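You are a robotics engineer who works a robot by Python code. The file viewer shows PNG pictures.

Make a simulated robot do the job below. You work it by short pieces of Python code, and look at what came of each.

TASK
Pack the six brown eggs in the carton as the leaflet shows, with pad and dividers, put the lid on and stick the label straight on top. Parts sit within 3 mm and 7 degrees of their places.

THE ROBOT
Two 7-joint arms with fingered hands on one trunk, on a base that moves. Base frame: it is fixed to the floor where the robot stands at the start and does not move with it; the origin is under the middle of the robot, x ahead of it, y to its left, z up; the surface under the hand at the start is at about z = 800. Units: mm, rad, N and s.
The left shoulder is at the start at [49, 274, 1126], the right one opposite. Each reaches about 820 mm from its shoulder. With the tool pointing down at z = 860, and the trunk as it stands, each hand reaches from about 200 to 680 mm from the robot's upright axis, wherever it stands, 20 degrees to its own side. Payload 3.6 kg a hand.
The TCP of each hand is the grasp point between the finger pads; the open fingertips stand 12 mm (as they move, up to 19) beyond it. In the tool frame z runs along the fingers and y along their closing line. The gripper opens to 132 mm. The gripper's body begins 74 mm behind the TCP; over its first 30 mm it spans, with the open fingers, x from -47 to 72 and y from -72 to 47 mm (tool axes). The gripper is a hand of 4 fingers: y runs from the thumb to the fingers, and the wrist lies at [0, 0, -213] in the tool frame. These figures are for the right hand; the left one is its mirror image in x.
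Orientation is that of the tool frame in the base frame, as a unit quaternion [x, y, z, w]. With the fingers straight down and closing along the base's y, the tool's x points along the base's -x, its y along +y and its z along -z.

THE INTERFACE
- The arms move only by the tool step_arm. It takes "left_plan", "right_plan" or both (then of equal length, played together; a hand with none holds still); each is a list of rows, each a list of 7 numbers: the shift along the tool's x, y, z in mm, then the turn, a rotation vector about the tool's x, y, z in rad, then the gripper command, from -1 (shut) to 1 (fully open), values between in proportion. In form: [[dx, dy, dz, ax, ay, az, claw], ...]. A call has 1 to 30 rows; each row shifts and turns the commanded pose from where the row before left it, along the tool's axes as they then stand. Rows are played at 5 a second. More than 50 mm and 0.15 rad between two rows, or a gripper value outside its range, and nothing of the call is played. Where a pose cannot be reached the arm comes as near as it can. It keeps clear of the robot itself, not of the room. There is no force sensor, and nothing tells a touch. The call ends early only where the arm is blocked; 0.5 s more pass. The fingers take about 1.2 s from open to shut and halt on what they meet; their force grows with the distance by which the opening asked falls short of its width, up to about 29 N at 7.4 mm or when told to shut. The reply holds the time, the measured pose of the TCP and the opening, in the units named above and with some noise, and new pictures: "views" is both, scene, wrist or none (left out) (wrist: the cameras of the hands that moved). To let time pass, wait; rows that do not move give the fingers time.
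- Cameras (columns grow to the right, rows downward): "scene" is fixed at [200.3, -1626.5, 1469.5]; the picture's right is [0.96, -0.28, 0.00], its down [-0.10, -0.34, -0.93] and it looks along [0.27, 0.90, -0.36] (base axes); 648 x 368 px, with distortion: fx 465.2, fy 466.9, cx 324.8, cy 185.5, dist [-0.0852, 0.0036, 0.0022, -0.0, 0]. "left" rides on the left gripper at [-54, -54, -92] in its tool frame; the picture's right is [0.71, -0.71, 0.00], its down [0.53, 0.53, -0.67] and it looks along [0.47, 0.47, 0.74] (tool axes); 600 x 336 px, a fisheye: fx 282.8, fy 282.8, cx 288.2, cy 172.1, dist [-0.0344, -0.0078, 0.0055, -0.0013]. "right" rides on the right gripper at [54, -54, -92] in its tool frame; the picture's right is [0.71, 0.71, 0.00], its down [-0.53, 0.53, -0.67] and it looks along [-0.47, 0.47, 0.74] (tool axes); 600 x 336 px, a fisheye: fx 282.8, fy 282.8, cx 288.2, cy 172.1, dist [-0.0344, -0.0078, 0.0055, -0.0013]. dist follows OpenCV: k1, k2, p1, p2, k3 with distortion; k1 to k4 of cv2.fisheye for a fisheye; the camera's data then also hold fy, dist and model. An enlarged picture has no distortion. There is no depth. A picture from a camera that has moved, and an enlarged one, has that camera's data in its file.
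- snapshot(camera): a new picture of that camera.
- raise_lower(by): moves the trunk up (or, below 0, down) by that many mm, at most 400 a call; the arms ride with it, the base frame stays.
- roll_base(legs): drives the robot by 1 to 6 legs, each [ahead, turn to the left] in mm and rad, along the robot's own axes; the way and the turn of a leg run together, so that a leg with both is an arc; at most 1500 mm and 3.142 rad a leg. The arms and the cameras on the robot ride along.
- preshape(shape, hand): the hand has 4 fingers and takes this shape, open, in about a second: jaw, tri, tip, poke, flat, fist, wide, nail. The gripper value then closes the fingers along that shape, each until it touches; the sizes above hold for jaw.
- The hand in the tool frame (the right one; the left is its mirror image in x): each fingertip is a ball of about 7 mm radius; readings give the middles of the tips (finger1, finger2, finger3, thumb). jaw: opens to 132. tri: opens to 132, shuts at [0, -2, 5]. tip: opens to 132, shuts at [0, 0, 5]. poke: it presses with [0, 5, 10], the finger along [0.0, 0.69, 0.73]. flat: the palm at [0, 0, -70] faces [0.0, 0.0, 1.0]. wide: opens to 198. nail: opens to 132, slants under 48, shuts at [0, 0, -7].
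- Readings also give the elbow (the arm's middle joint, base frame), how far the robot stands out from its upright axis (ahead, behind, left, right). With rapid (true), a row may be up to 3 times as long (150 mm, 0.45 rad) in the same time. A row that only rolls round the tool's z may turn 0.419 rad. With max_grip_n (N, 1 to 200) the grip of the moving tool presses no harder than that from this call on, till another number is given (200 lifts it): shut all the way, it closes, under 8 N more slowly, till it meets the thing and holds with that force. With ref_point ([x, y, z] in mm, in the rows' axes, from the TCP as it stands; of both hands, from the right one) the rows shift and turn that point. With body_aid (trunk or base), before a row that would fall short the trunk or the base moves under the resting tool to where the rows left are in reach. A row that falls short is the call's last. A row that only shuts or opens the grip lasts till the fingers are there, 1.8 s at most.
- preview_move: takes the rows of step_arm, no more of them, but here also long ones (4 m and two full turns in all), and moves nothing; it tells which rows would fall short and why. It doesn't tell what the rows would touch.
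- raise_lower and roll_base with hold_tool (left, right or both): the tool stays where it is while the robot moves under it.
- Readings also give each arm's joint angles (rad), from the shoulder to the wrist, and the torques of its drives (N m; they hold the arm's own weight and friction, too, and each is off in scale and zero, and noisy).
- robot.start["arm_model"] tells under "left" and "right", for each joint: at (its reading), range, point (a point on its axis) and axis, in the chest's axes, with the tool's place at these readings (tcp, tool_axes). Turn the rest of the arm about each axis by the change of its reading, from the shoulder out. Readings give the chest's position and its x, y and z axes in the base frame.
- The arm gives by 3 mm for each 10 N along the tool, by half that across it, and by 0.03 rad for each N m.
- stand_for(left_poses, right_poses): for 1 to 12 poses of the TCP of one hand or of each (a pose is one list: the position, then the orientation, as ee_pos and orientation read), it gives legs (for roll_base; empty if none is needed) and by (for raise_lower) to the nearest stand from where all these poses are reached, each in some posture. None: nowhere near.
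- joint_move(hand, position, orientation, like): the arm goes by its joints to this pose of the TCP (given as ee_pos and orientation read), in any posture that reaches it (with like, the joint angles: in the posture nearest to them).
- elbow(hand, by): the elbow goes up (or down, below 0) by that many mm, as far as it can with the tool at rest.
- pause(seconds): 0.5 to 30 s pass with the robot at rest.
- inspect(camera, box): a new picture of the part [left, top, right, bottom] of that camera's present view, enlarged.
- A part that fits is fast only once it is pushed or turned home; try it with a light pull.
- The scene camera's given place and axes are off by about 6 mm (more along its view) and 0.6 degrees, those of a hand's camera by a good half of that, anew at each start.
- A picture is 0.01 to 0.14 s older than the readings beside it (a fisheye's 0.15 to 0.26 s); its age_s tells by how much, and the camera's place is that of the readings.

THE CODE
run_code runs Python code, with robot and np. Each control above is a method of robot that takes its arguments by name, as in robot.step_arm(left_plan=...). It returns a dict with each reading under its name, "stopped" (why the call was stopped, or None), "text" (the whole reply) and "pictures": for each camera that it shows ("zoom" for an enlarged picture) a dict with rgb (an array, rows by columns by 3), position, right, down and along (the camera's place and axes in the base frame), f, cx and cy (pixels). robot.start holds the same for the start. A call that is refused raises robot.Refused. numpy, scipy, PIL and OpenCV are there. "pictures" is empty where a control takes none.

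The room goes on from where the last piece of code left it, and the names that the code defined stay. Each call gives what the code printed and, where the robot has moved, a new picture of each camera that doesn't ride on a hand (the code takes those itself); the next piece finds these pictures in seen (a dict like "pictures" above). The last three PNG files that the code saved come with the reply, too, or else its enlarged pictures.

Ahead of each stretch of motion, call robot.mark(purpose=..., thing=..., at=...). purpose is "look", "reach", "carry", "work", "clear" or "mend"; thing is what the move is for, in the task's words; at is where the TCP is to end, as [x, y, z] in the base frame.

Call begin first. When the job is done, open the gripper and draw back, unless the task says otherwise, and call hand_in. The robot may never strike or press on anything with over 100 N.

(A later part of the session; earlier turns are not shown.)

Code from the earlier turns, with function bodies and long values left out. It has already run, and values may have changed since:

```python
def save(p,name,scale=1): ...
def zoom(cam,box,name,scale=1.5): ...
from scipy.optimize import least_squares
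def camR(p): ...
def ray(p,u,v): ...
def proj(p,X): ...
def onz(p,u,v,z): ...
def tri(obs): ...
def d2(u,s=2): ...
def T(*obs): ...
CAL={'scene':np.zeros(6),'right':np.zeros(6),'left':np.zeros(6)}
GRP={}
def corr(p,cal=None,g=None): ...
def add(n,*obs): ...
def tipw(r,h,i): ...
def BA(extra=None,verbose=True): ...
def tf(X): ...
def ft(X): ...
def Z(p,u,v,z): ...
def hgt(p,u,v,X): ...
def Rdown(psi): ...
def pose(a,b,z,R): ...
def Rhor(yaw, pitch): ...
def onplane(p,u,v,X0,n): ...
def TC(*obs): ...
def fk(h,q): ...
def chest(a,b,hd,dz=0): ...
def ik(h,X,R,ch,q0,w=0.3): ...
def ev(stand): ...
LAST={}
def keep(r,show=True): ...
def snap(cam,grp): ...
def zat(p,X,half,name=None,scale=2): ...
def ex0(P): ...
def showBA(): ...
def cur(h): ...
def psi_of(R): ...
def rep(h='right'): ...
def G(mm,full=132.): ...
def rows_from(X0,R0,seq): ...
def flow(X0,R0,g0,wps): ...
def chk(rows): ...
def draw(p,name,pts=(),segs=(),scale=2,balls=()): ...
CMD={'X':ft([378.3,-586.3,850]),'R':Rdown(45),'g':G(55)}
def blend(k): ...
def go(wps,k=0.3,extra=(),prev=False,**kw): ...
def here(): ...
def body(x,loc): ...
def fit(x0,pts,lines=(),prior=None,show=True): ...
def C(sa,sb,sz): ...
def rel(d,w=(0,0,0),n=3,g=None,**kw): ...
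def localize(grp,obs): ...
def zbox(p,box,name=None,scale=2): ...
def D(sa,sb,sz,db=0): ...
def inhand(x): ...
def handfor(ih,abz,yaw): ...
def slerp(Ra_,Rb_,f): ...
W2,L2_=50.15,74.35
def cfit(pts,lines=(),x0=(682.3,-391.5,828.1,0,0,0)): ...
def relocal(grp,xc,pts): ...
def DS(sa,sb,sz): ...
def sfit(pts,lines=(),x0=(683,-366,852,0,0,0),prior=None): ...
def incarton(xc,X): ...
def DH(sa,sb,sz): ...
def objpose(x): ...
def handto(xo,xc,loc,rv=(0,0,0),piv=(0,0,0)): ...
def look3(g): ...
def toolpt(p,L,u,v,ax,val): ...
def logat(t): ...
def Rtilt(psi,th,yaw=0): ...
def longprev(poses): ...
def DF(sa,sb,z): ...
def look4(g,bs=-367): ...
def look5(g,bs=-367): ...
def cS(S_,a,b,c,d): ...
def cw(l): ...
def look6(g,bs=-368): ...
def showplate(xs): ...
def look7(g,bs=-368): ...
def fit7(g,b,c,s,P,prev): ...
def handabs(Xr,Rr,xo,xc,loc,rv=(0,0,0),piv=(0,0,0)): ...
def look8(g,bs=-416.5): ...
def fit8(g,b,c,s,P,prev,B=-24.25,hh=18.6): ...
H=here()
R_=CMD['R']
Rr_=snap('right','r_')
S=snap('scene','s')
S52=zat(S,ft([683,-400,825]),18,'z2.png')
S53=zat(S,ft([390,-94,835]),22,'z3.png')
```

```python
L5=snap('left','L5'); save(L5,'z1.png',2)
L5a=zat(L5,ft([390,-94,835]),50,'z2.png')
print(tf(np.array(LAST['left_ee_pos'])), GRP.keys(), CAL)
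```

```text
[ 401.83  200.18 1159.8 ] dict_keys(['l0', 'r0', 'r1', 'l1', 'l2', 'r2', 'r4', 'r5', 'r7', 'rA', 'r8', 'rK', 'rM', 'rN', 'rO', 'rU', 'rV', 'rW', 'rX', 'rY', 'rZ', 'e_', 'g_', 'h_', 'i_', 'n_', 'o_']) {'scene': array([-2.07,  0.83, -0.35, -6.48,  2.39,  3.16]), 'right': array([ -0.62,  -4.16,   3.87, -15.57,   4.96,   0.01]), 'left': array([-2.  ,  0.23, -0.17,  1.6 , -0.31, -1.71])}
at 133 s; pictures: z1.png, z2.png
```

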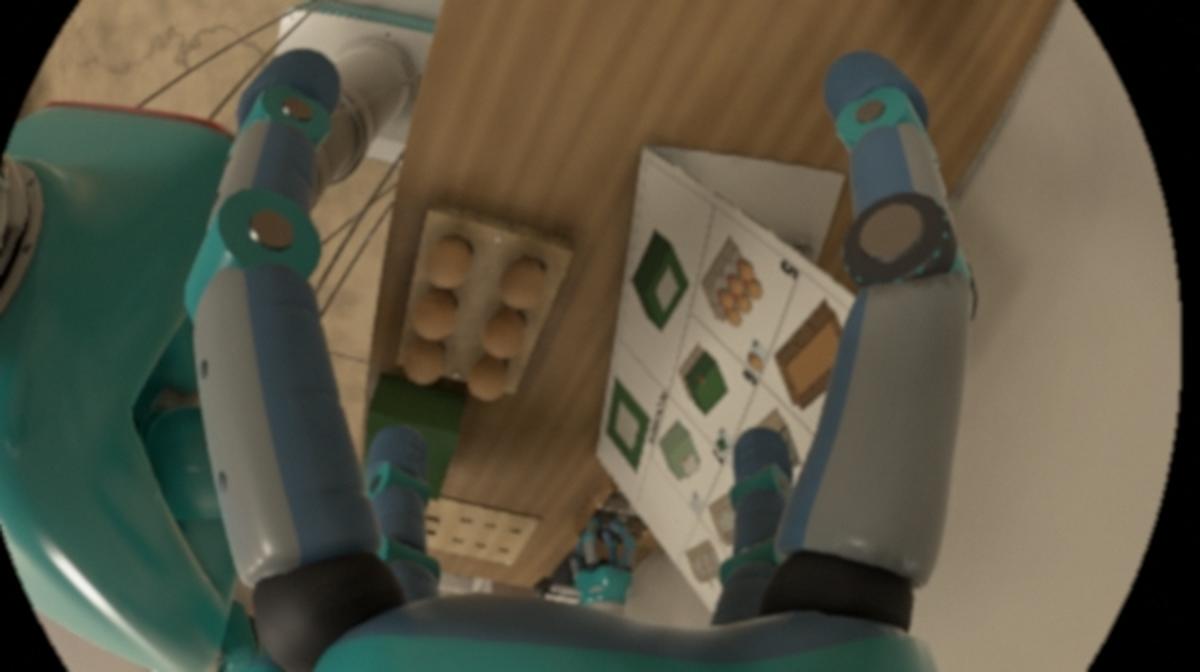

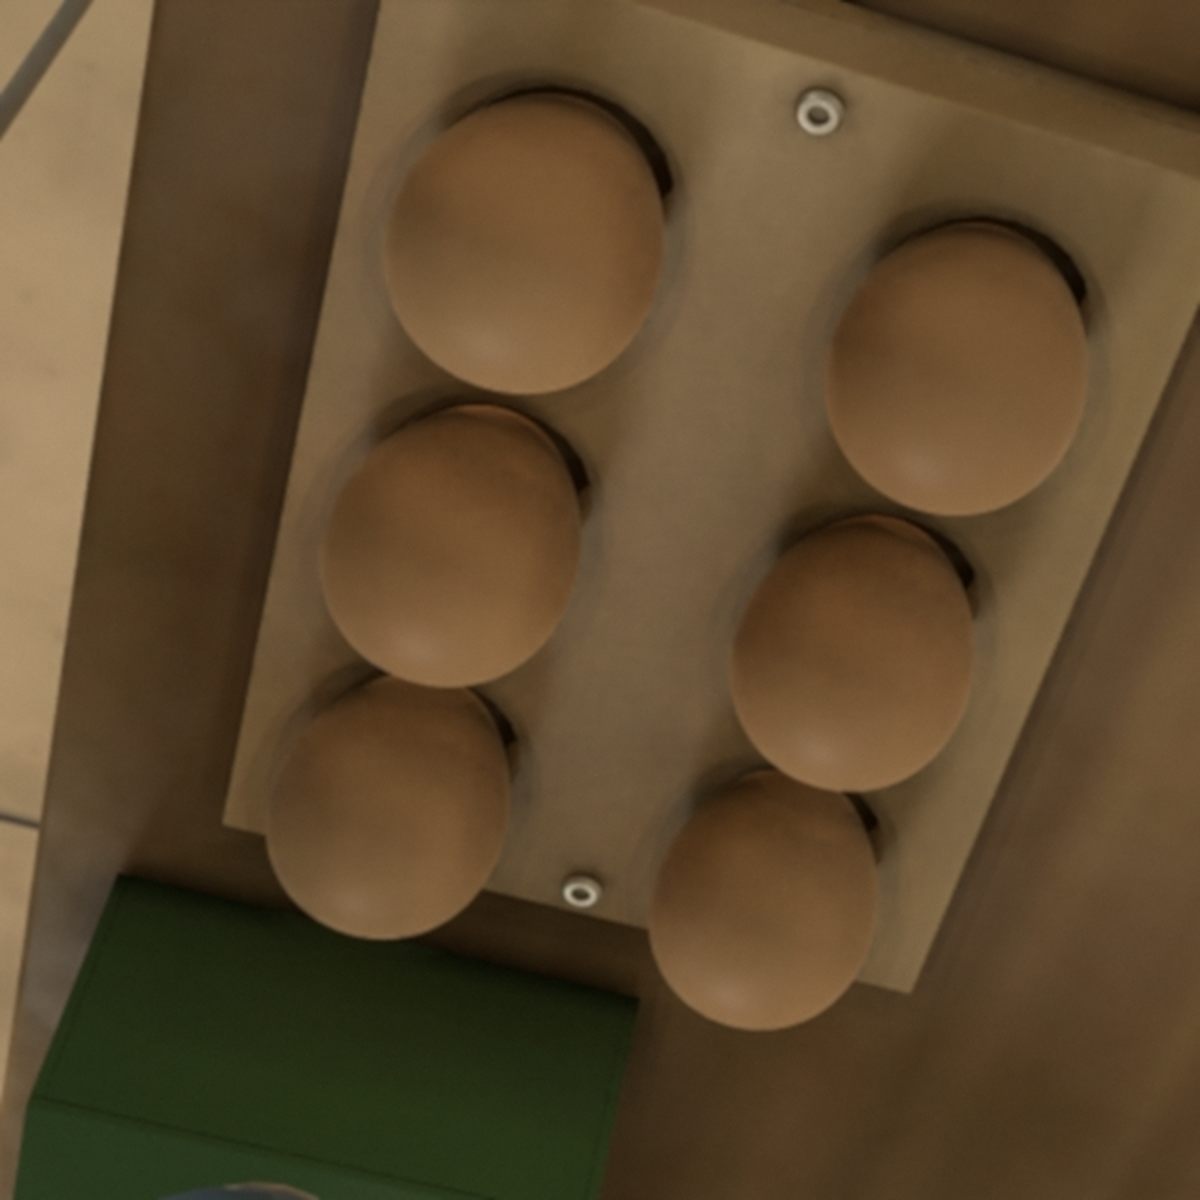

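```python
EO={'A':[(L5a,386,255),(L5a,663,245),(L5a,527,393),(L5a,545,95),(S53,311,287),(S53,403,185),(S53,478,222),(S53,330,352)],
'B':[(L5a,321,560),(L5a,580,540),(L5a,447,687),(L5a,483,405),(S53,396,381),(S53,495,279),(S53,573,322),(S53,425,461)],
'C':[(L5a,266,825),(L5a,509,800),(L5a,382,939),(S53,488,484),(S53,590,378),(S53,690,484)],
'D':[(L5a,827,380),(L5a,1087,370),(L5a,958,515),(L5a,980,224),(S53,612,234),(S53,704,136),(S53,780,172),(S53,640,310)],
'E':[(L5a,731,665),(L5a,972,655),(L5a,848,791),(L5a,878,516),(S53,706,328),(S53,802,226),(S53,880,264),(S53,737,406)],
'F':[(L5a,649,920),(L5a,877,895),(L5a,760,1030),(S53,806,424),(S53,904,322),(S53,1004,424)]}
def eggres(o,d,C,r,cu,cd):
    t0=(C-o)@d; t=t0+np.linspace(-25,25,201); P=o+t[:,None]*d-C
    c=np.where(P[:,2]>0,cu,cd); n=np.sqrt((P[:,0]**2+P[:,1]**2)/r**2+(P[:,2]/c)**2); return (n.min()-1)*r
names=list(EO); x0=np.r_[356,-29,356,-94,356,-159,426,-29,426,-94,426,-159,838,21.25,23,28,0,0,0,0,0,0]
def f(x):
    res=[]; cl=corr(L5a,None,x[16:22]); cs=corr(S53)
    for i,n in enumerate(names):
        C=ft([x[2*i],x[2*i+1],x[12]])
        for p,u,v in EO[n]:
            o,d=ray(cl if p is L5a else cs,d2(u),d2(v)); res.append(eggres(o,d/np.linalg.norm(d),C,*x[13:16])/0.2)
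    return np.r_[res,x[16:22]/[1,1,1,3,3,3]]
s=least_squares(f,x0,loss='soft_l1'); print(s.x); print((f(s.x)*0.2).round(1)); print(np.sqrt(np.diag(np.linalg.pinv(s.jac.T@s.jac))))
EG={n:np.array([s.x[2*i],s.x[2*i+1],s.x[12]]) for i,n in enumerate(names)}; ER=s.x[13:16]
xc4=fit([683,-392,828.1,0,0,0],[(S52,602,563,[-W2,-L2_,0]),(S52,1135,438,[W2,-L2_,0]),(S52,138,229,[-W2,L2_,0]),(S52,602,676,[-W2,-L2_,-19.8])],prior=lambda x:[x[3]/.01,x[4]/.01,(x[2]-828.1)/.01])
```

```text
[ 357.26  -24.99  357.24  -90.03  357.39 -155.22  427.28  -25.02  427.27  -90.11  427.47 -155.25  839.71   20.84   19.26   35.62   -0.09   -0.06
   -0.48    0.84    2.16    1.4 ]
[-0.1 -0.  -0.1 -0.  -0.  -0.  -0.9 -0.4  0.   0.1  0.1  0.3  0.1 -0.2 -0.9 -1.1  0.1  0.2 -0.   0.1 -0.1  0.1 -0.1 -0.1  0.1  0.1  0.1  0.  -0.1
 -1.2  0.  -0.3  0.1  0.2  0.1  0.1  0.  -1.7  0.1  0.1  0.1  0.2  0.1  0.1 -0.  -0.  -0.1  0.1  0.1  0.1]
[0.39 1.25 0.41 1.32 0.44 1.38 0.43 1.24 0.44 1.3  0.46 1.35 1.   0.06 0.98 0.93 0.85 1.   0.92 2.23 2.2  1.68]
fit [ 683.21 -392.    828.1     0.     -0.     15.69] 
 res [ 0.7 -0.7 -0.  -0.1  0.2  1.  -1.   0.   0.  -0.   0. ] 
 sd [0.3  0.39 0.01 0.01 0.01 3.38]
at 133 s; pictures: none, as the robot has not moved
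```

```python
xcS=xc4
H=here(); R_=CMD['R']; Rg=Rdown(45); Xg=np.array([427.0,-156.5,847.0])
wps=[(H+[-2,0,22],slerp(R_,Rg,0.02),G(27),2),([590,-365,900],slerp(R_,Rg,0.35),G(40),5),([455,-195,905],slerp(R_,Rg,0.92),G(60),8),(Xg+[0,0,28],Rg,G(60),3),(Xg,Rg,G(60),4)]
go(wps,prev=True)
ch=chest(LAST) if chest.__code__.co_argcount==1 else None
```

```text
rows 22 max step 30.8 max turn 0.128
every row is in reach
right fingertips at the last pose, as now bent (base frame): [[437.0, -95.0, 842.0], [433.0, -69.0, 842.0], [459.0, -64.0, 842.0], [464.0, -91.0, 842.0]]
at 133 s; pictures: scene
```

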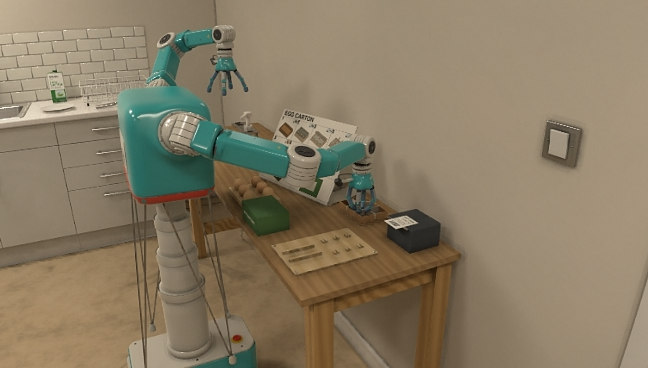

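```python
robot.mark(purpose='reach',thing='egg',at=list(map(float,ft(Xg))))
go(wps,k=0.3,extra=[G(60)])
print(LAST['right_fingertips'])
E1=snap('right','e1'); E1a=zat(E1,ft([427,-156,838]),110,'z1.png')
S54=zat(snap('scene','s'),ft([415,-150,850]),22,'z2.png')
```

```text
dev [1.66 0.28 0.3 ] [ 1.9  0.6 -3.1]
right tcp [ 428.66 -156.22  847.3 ] psi 44.82 zaxis [   -1.     2. -1000.] gap 59.0 q [1.189, 0.522, -1.232, 2.007, -1.885, 1.646, 2.452] el [ 428.91 -444.7  1049.9 ] t 137.6
[[36.5, -0.1, 5.5], [0.4, 36.2, 5.1], [-37.0, 0.1, 5.0], [-0.5, -36.5, 5.1]]
at 138 s; pictures: scene, z1.png, z2.png
```

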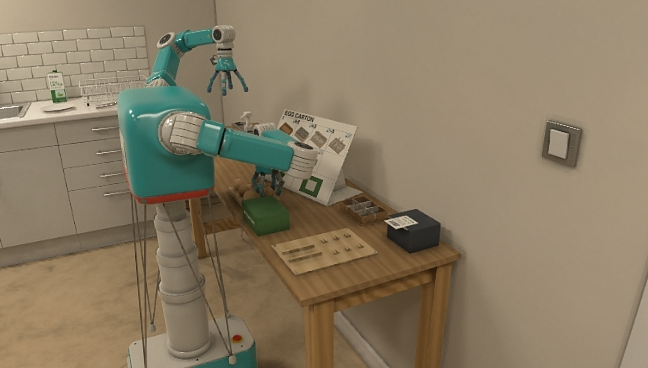

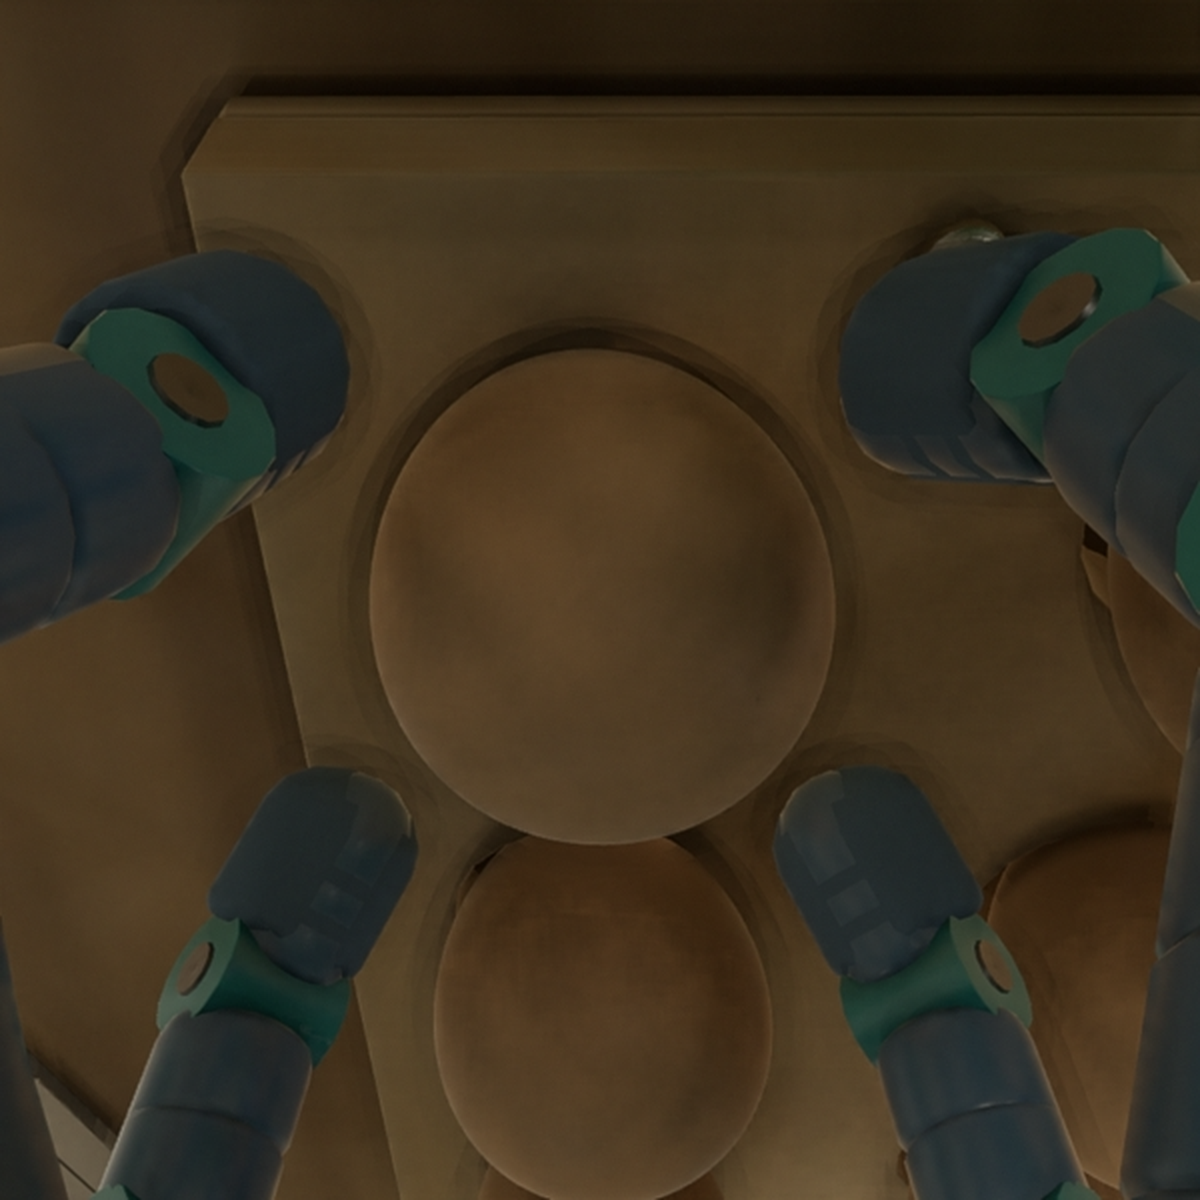

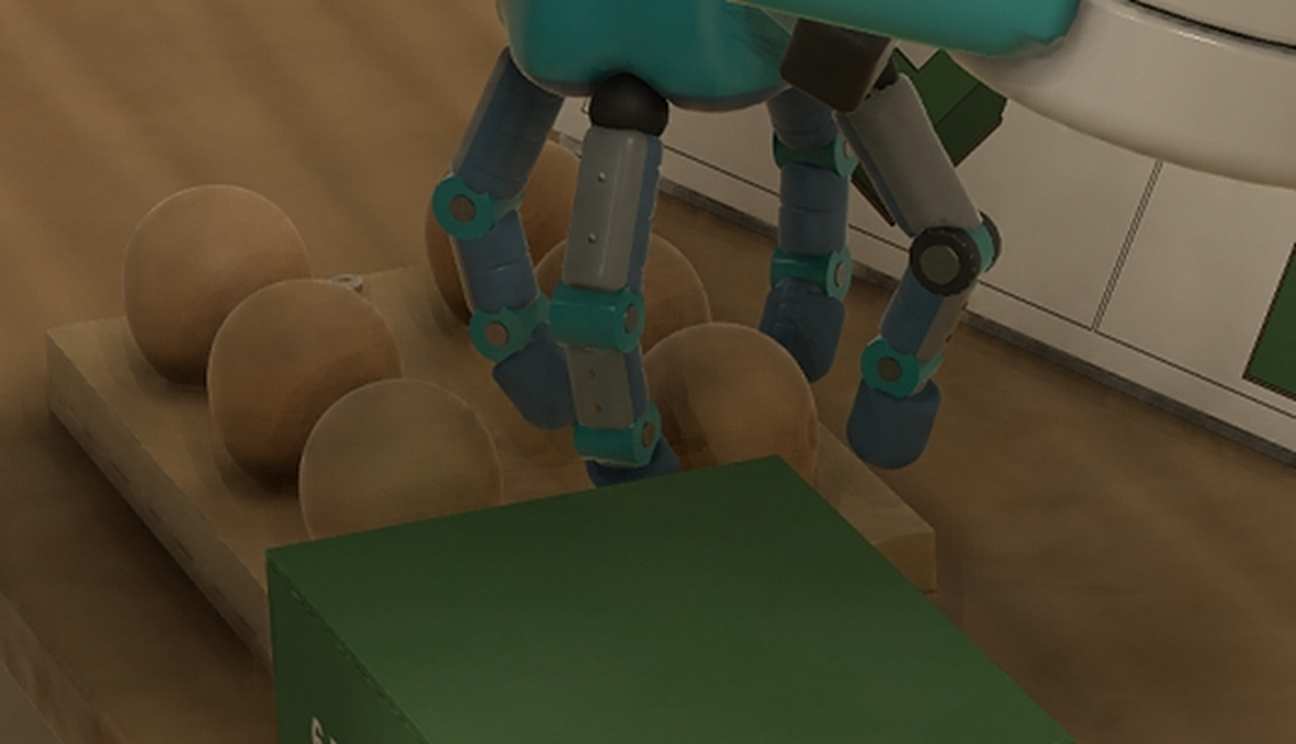

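```python
EO['F']+=[(E1a,370,600),(E1a,835,600),(E1a,597,349),(E1a,603,845),(E1a,440,425),(E1a,765,428),(E1a,440,772),(E1a,765,772)]
EO['E']+=[(E1a,434,1020),(E1a,772,1020)]
for n in EO: EO[n]=[o for o in EO[n] if not (o[0] is S53 and (o[1],o[2]) in [(478,222),(573,322),(780,172),(880,264),(425,461),(640,310)])]
def f(x):
    res=[]; cl=corr(L5a,None,x[16:22]); cs=corr(S53); cr=corr(E1a,None,x[22:28])
    for i,n in enumerate(names):
        C=ft([x[2*i],x[2*i+1],x[12]])
        for p,u,v in EO[n]:
            o,d=ray(cl if p is L5a else cs if p is S53 else cr,d2(u),d2(v)); res.append(eggres(o,d/np.linalg.norm(d),C,*x[13:16])/0.2)
    return np.r_[res,x[16:22]/[1,1,1,3,3,3],x[22:28]/[.7,.7,.7,2,2,2]]
s=least_squares(f,np.r_[s.x[:22],np.zeros(6)],loss='soft_l1'); print(s.x); print((f(s.x)*0.2).round(1)); print(np.sqrt(np.diag(np.linalg.pinv(s.jac.T@s.jac))))
EG={n:np.array([s.x[2*i],s.x[2*i+1],s.x[12]]) for i,n in enumerate(names)}; ER=s.x[13:16]
print(EG['F']-tf(cur('right')[0]))
draw(E1a,'z1.png',balls=[(tipw(LAST,'right',i),7) for i in range(4)])
```

```text
[ 357.04  -26.18  356.91  -91.32  356.97 -156.59  426.93  -26.29  426.91  -91.48  427.01 -156.68  840.54   20.9    18.91   35.93   -0.01   -0.61
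   -0.23   -0.57    1.79    0.24   -0.04    0.78    0.89    0.62    0.1     0.05]
[-0.1 -0.2 -0.1 -0.   0.  -0.1 -0.3 -0.   0.   0.1  0.2  0.  -0.2  0.1  0.1 -0.  -0.  -0.   0.  -0.2 -0.1  0.1  0.   0.1 -0.  -0.  -0.3  0.   0.1
  0.1  0.1 -1.6  0.1  0.1  0.   0.1  0.1  0.1  0.2  0.   0.   0.1 -0.6  0.2  0.1  0.  -0.5 -0.4 -0.  -0.1 -0.  -0.   0.1  0.  -0.   0.2  0.3  0.1
  0.   0. ]
[0.32 0.97 0.32 0.99 0.32 1.01 0.35 0.94 0.35 0.96 0.34 0.96 1.19 0.06 1.24 1.09 0.84 1.1  0.9  1.88 2.12 1.55 0.32 0.94 0.68 2.11 1.94 1.78]
[-1.65 -0.47 -6.76]
at 138 s; pictures: z1.png
```

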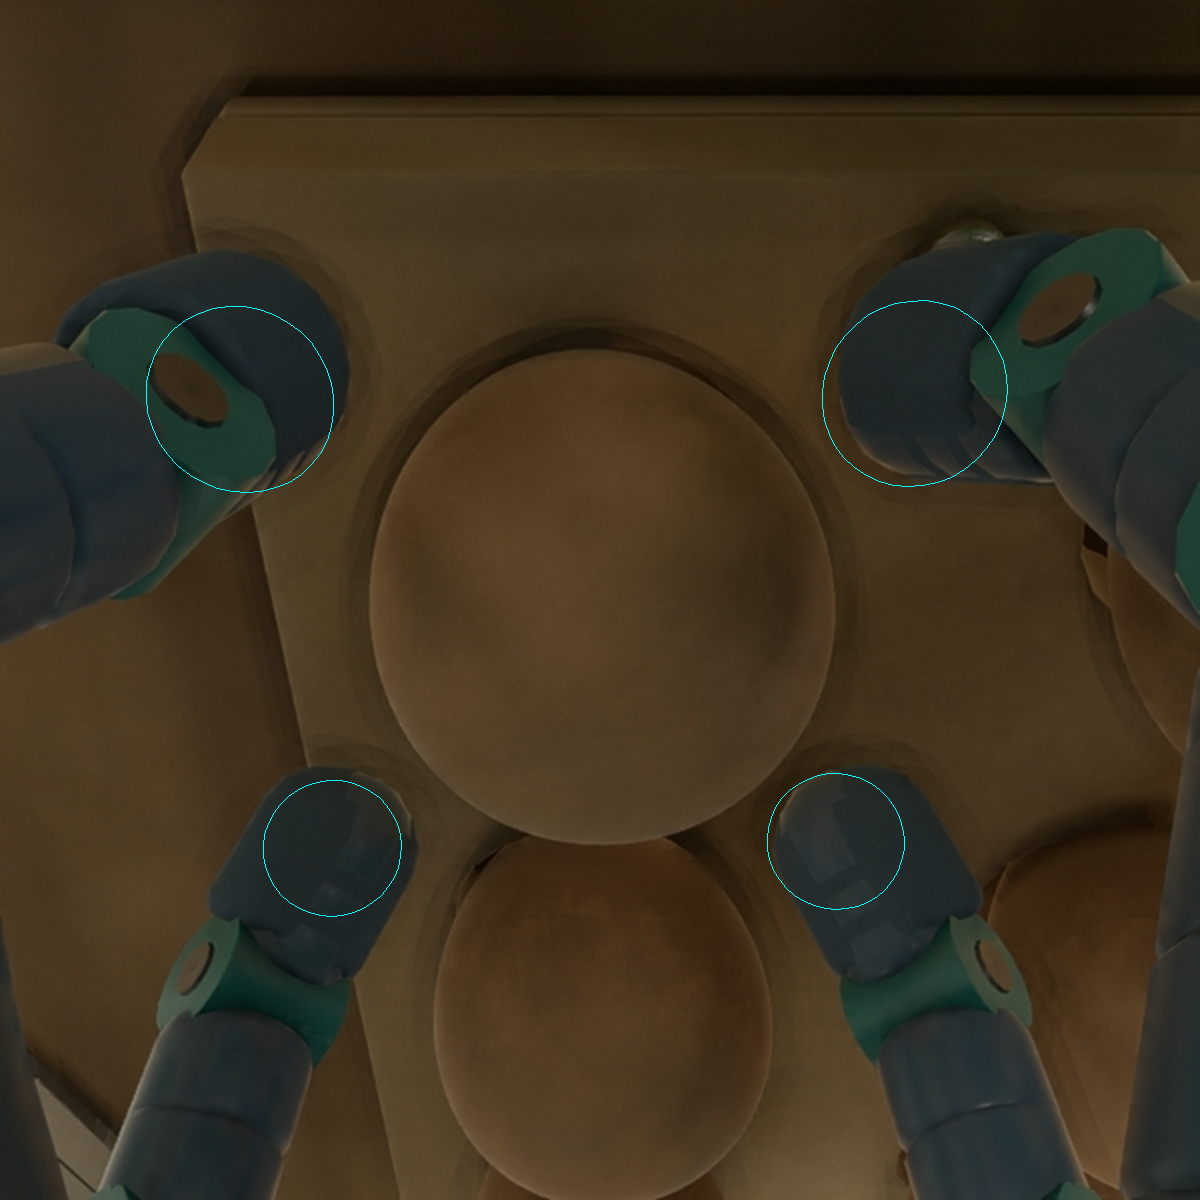

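```python
rel([-0.6,-0.2,0.3],n=1,k=0,g=G(52),extra=[-1,-1],max_grip_n=5)
print(LAST['right_fingertips'])
E2=snap('right','e2'); E2a=zat(E2,ft([427,-156,838]),110,'z1.png')
S55=zat(snap('scene','s'),ft([415,-150,850]),22,'z2.png')
```

```text
dev [-0.41  0.17 -0.49] [ 1.3  0.4 -2.2]
right tcp [ 426.48 -156.44  846.9 ] psi 44.82 zaxis [   -1.     2. -1000.] gap 38.1 q [1.189, 0.522, -1.232, 2.011, -1.885, 1.648, 2.456] el [ 428.91 -444.7  1049.9 ] t 139.5
[[26.1, -0.4, 5.0], [0.2, 23.6, 5.0], [-23.7, 0.1, 4.7], [-0.4, -24.4, 5.0]]
at 140 s; pictures: scene, z1.png, z2.png
```

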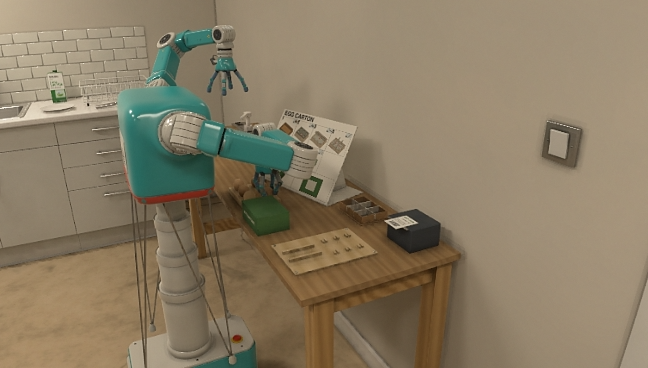

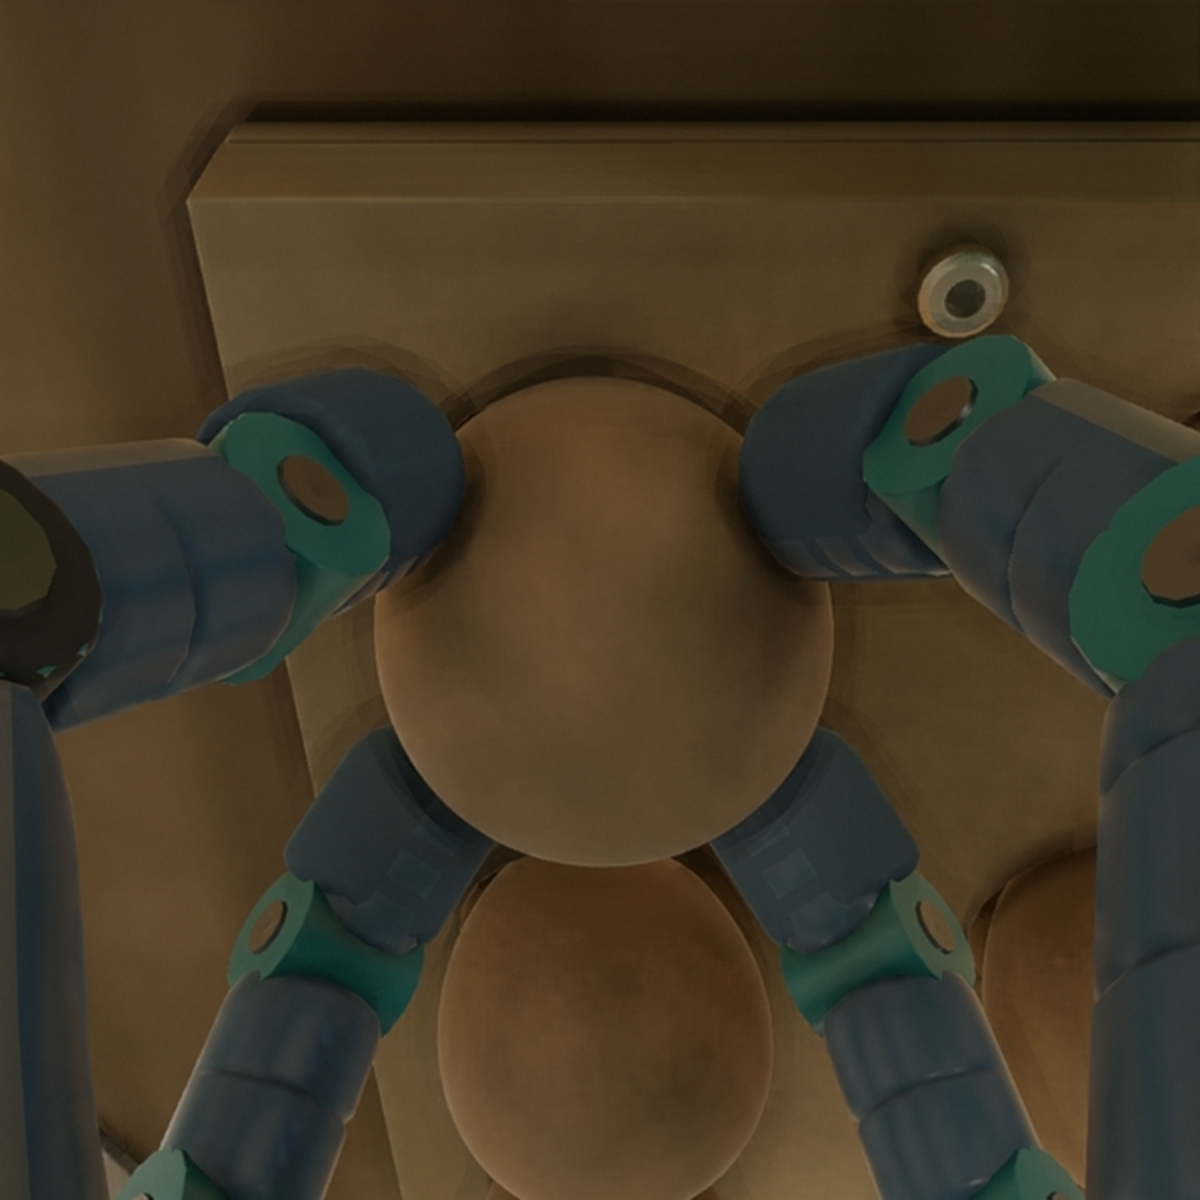

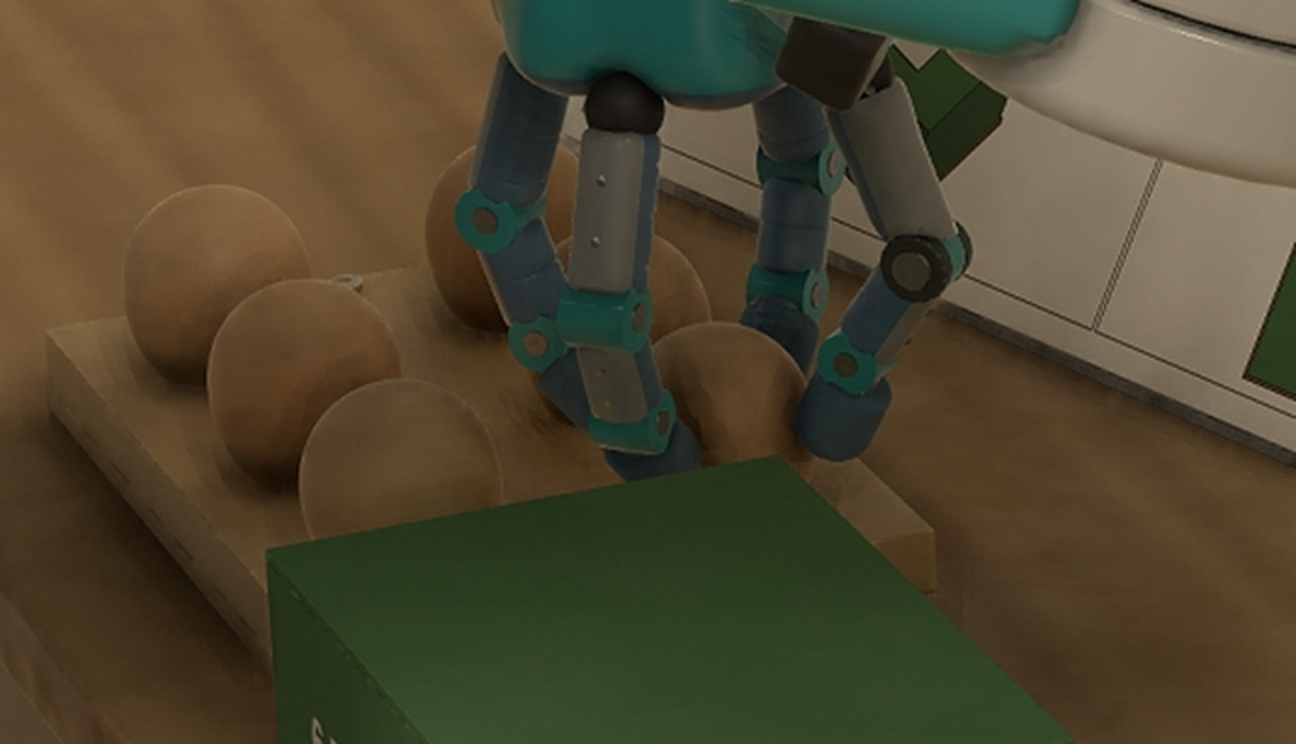

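```python
def cell(i,j): return cw([24.25*i,48.5*j,0])
H=here(); C=cell(1,1); print(C)
Rc45=Rdown(45+np.degrees(xcS[5]/1000))
robot.mark(purpose='carry',thing='egg',at=list(map(float,ft([C[0],C[1],844]))))
wps=[(H+[0,0,22],CMD['R'],-1,3),([470,-225,897],CMD['R'],-1,4),([575,-330,899],Rc45,-1,5),([C[0]-15,C[1]-1,890],Rc45,-1,5),([C[0],C[1],877],Rc45,-1,3)]
go(wps,k=0.3,extra=[-1])
print(LAST['right_fingertips'])
E3=snap('right','e3'); E3a=zat(E3,ft([C[0]-10,C[1]-10,840]),110,'z1.png')
S56=zat(snap('scene','s'),ft([C[0]-10,C[1]-20,845]),20,'z2.png')
```

```text
[ 706.69 -343.13  828.1 ]
dev [-0.31 -0.9  -0.7 ] [-0.6  1.9 -1. ]
right tcp [ 706.38 -344.03  876.3 ] psi 45.84 zaxis [   -2.    -1. -1000.] gap 38.2 q [1.337, 0.604, -1.108, 0.866, -1.749, 1.539, 1.269] el [ 438.89 -456.1  1105.9 ] t 144.2
[[24.7, 0.6, 4.0], [0.2, 23.6, 5.0], [-23.7, 0.1, 4.7], [-0.4, -24.4, 5.0]]
at 144 s; pictures: scene, z1.png, z2.png
```

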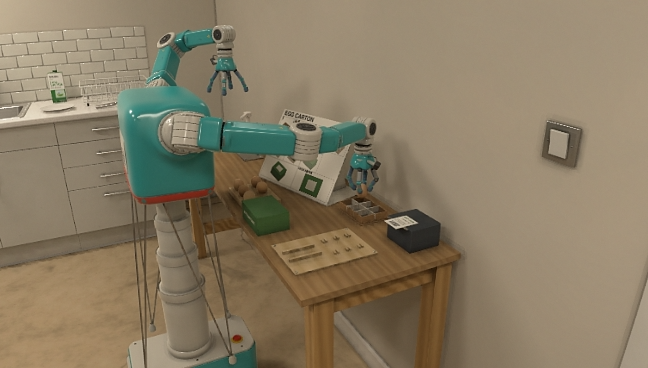

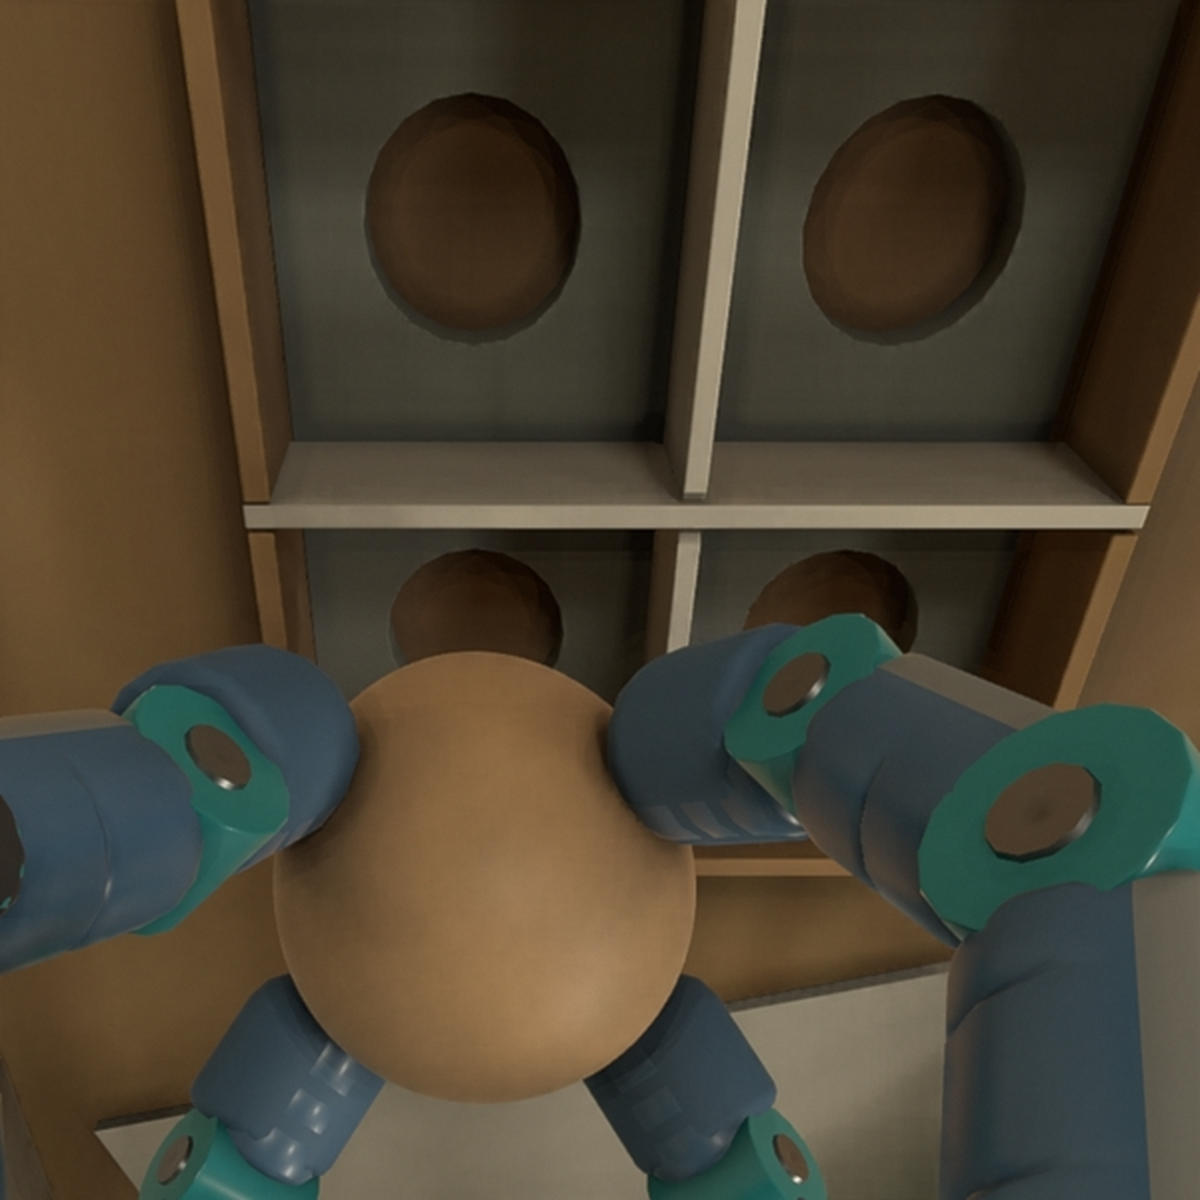

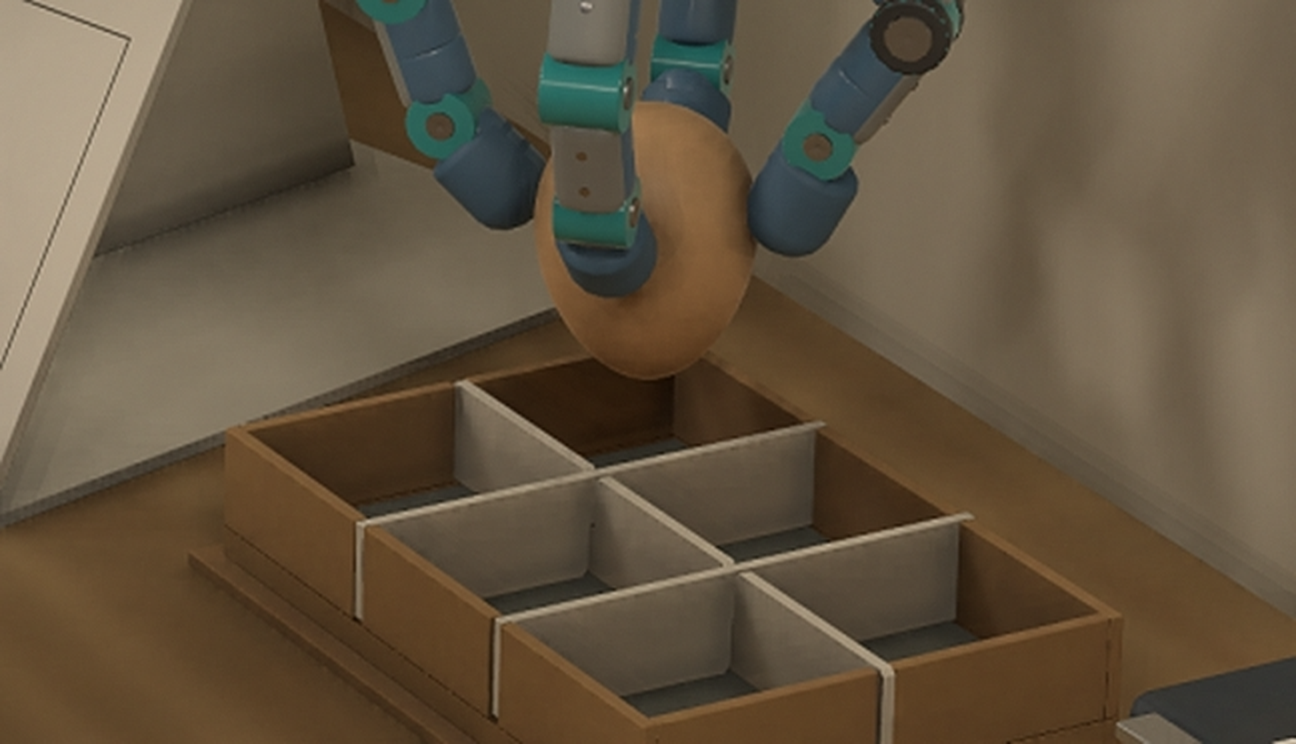

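```python
S57=zat(snap('scene','s'),ft([C[0],C[1],860]),10,'z2.png')
```

```text
at 144 s; pictures: z2.png
```

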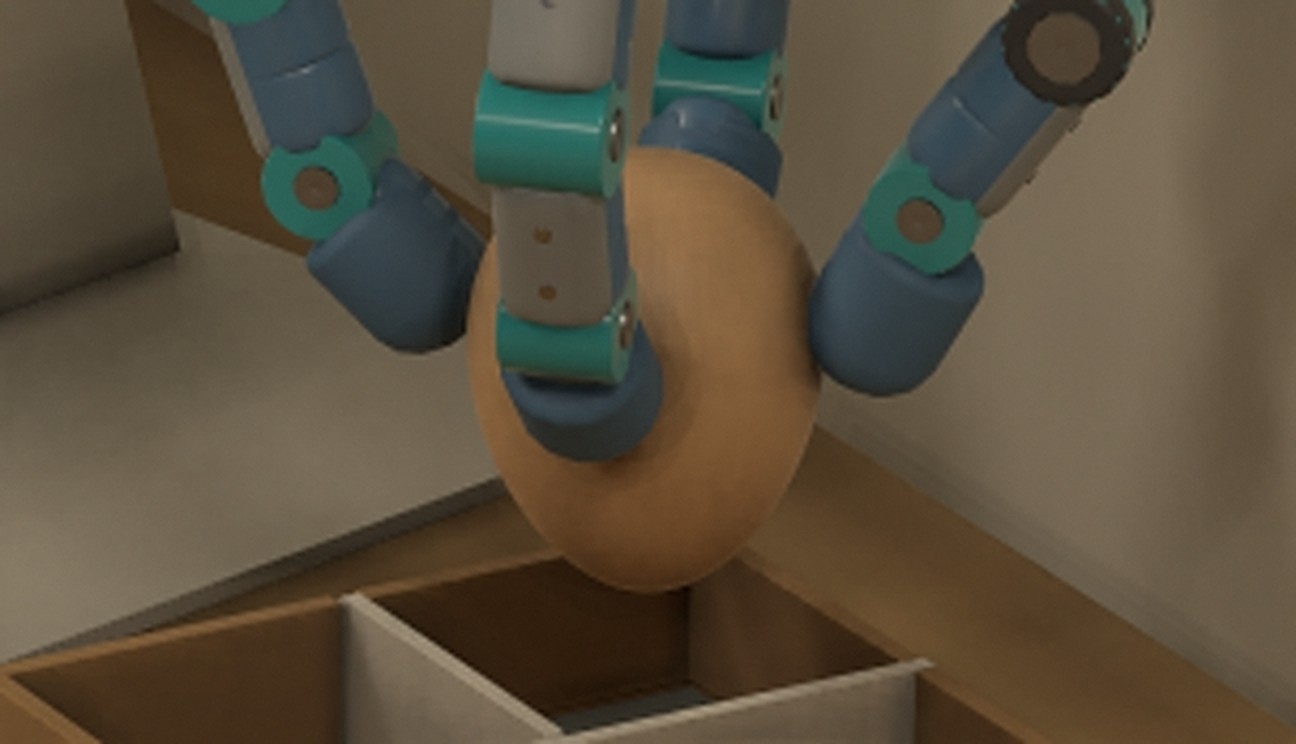

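```python
def eggres2(o,d,C,ax,R_,c,k):
    u=np.linspace(-1,1,161); rr=R_*np.sqrt(1-u*u)*(1+k*u)
    # support in the silhouette: min over t of signed distance to profile
    t=(C-o)@d+np.linspace(-22,22,89); P=o+t[:,None]*d-C; z=P@ax; rho=np.linalg.norm(P-z[:,None]*ax,axis=1)
    ang=np.arctan2(z,rho); pa=np.arctan2(u*c,rr); pr=np.hypot(u*c,rr)
    return (np.hypot(z,rho)-np.interp(ang,pa,pr)).min()
cp=[(E3a,244,517,[50.12,24.25,0]),(E3a,1145,517,[-50.12,24.25,0]),(E3a,695,497,[0,24.25-2.6,0]),(E3a,180,0,[W2,-12,0])][:3]
relocal('e3',xcS,cp)
for nm_,u,v in (('L',365,215),('R',581,213),('T',473,92),('B',475,345),('L',390,625),('R',563,625),('T',477,549),('L',803,245),('R',1025,190),('T',935,95),('B',890,346)):
    print(nm_,incarton(xcS,Z(E3a,u,v,808.0)))
ob=[(S57,*p) for p in [(648,146),(720,163),(775,203),(812,265),(824,365),(805,455),(755,535),(705,578),(652,592),(597,578),(545,530),(495,450),(468,335),(480,265)]]+[(E3a,*p) for p in [(274,885),(696,885),(480,652),(487,1102)]]
rays=[ray(corr(p),d2(u),d2(v)) for p,u,v in ob]
def f(x):
    ax=ft([x[3],x[4],1]); ax/=np.linalg.norm(ax)
    return np.r_[[eggres2(o,d/np.linalg.norm(d),ft(x[:3]),ax,*x[5:8])/0.15 for o,d in rays],x[3]/.05,x[4]/.01]
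s=least_squares(f,[706,-343,862,0,0,20.7,27,0.12],loss='soft_l1',diff_step=1e-4); print(s.x,(f(s.x)*.15).round(2))
ES=s.x[5:8]; u=np.linspace(-1,1,2001); rr=ES[0]*np.sqrt(1-u*u)*(1+ES[2]*u); print('max r',rr.max(),'at',u[rr.argmax()]*ES[1],'r=12 at',np.interp(12,rr[:800],u[:800]*ES[1]))
print('centre in carton',incarton(xcS,ft(s.x[:3])),'tcp',incarton(xcS,cur('right')[0]))
```

```text
loc [ 0.07 -0.49 -0.2  -0.52 -0.17 -0.2 ] [-0.3  0.1 -0.5  0.4  1.  -1.5]
L [ 36.36  -0.94 -20.1 ]
R [ 12.77  -1.16 -20.1 ]
T [ 24.46 -11.9  -20.1 ]
B [ 24.47  12.09 -20.1 ]
L [ 36.34  47.1  -20.1 ]
R [ 12.81  47.09 -20.1 ]
T [ 24.42  36.49 -20.1 ]
L [-12.01   1.86 -20.1 ]
R [-35.11  -3.37 -20.1 ]
T [-23.3  -11.72 -20.1 ]
B [-23.95  12.15 -20.1 ]
[ 706.29 -346.36  862.62   -0.08   -0.     20.38   27.13    0.18] [ 0.13  0.    0.01  0.02  0.09  0.39  0.   -0.03 -0.03  0.25 -0.09 -0.03  0.14  0.03 -0.31 -0.03 -0.26 -0.65 -0.24 -0.06]
max r 20.71697848439022 at 4.693641206548971 r=12 at -19.8760994222898
centre in carton [23.79 45.27 34.52] tcp [23.92 47.6  48.2 ]
at 144 s; pictures: none, as the robot has not moved
```

```python
H=here(); print(H)
go([(H+[0.6,1.0,-14],CMD['R'],-1,3),(H+[0.6,1.0,-29],CMD['R'],-1,3),(H+[0.6,1.0,-32.8],CMD['R'],-1,2)],k=0,extra=[-1])
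print(LAST['right_fingertips'])
E4=snap('right','e4'); E4a=zat(E4,ft([C[0]-5,C[1]-5,830]),110,'z1.png')
S58=zat(snap('scene','s'),ft([C[0],C[1],835]),12,'z2.png')
```

```text
[ 706.6  -343.4   876.79]
dev [-0.17 -0.22 -0.29] [-0.4  1.3 -0.7]
right tcp [ 707.03 -342.62  843.7 ] psi 45.84 zaxis [   -2.    -1. -1000.] gap 38.4 q [1.302, 0.562, -1.124, 0.808, -1.766, 1.484, 1.246] el [ 438.32 -446.65 1092.1 ] t 146.5
[[24.7, 0.6, 4.0], [0.2, 23.6, 5.0], [-23.7, 0.0, 4.8], [-0.4, -24.4, 5.0]]
at 146 s; pictures: scene, z1.png, z2.png
```

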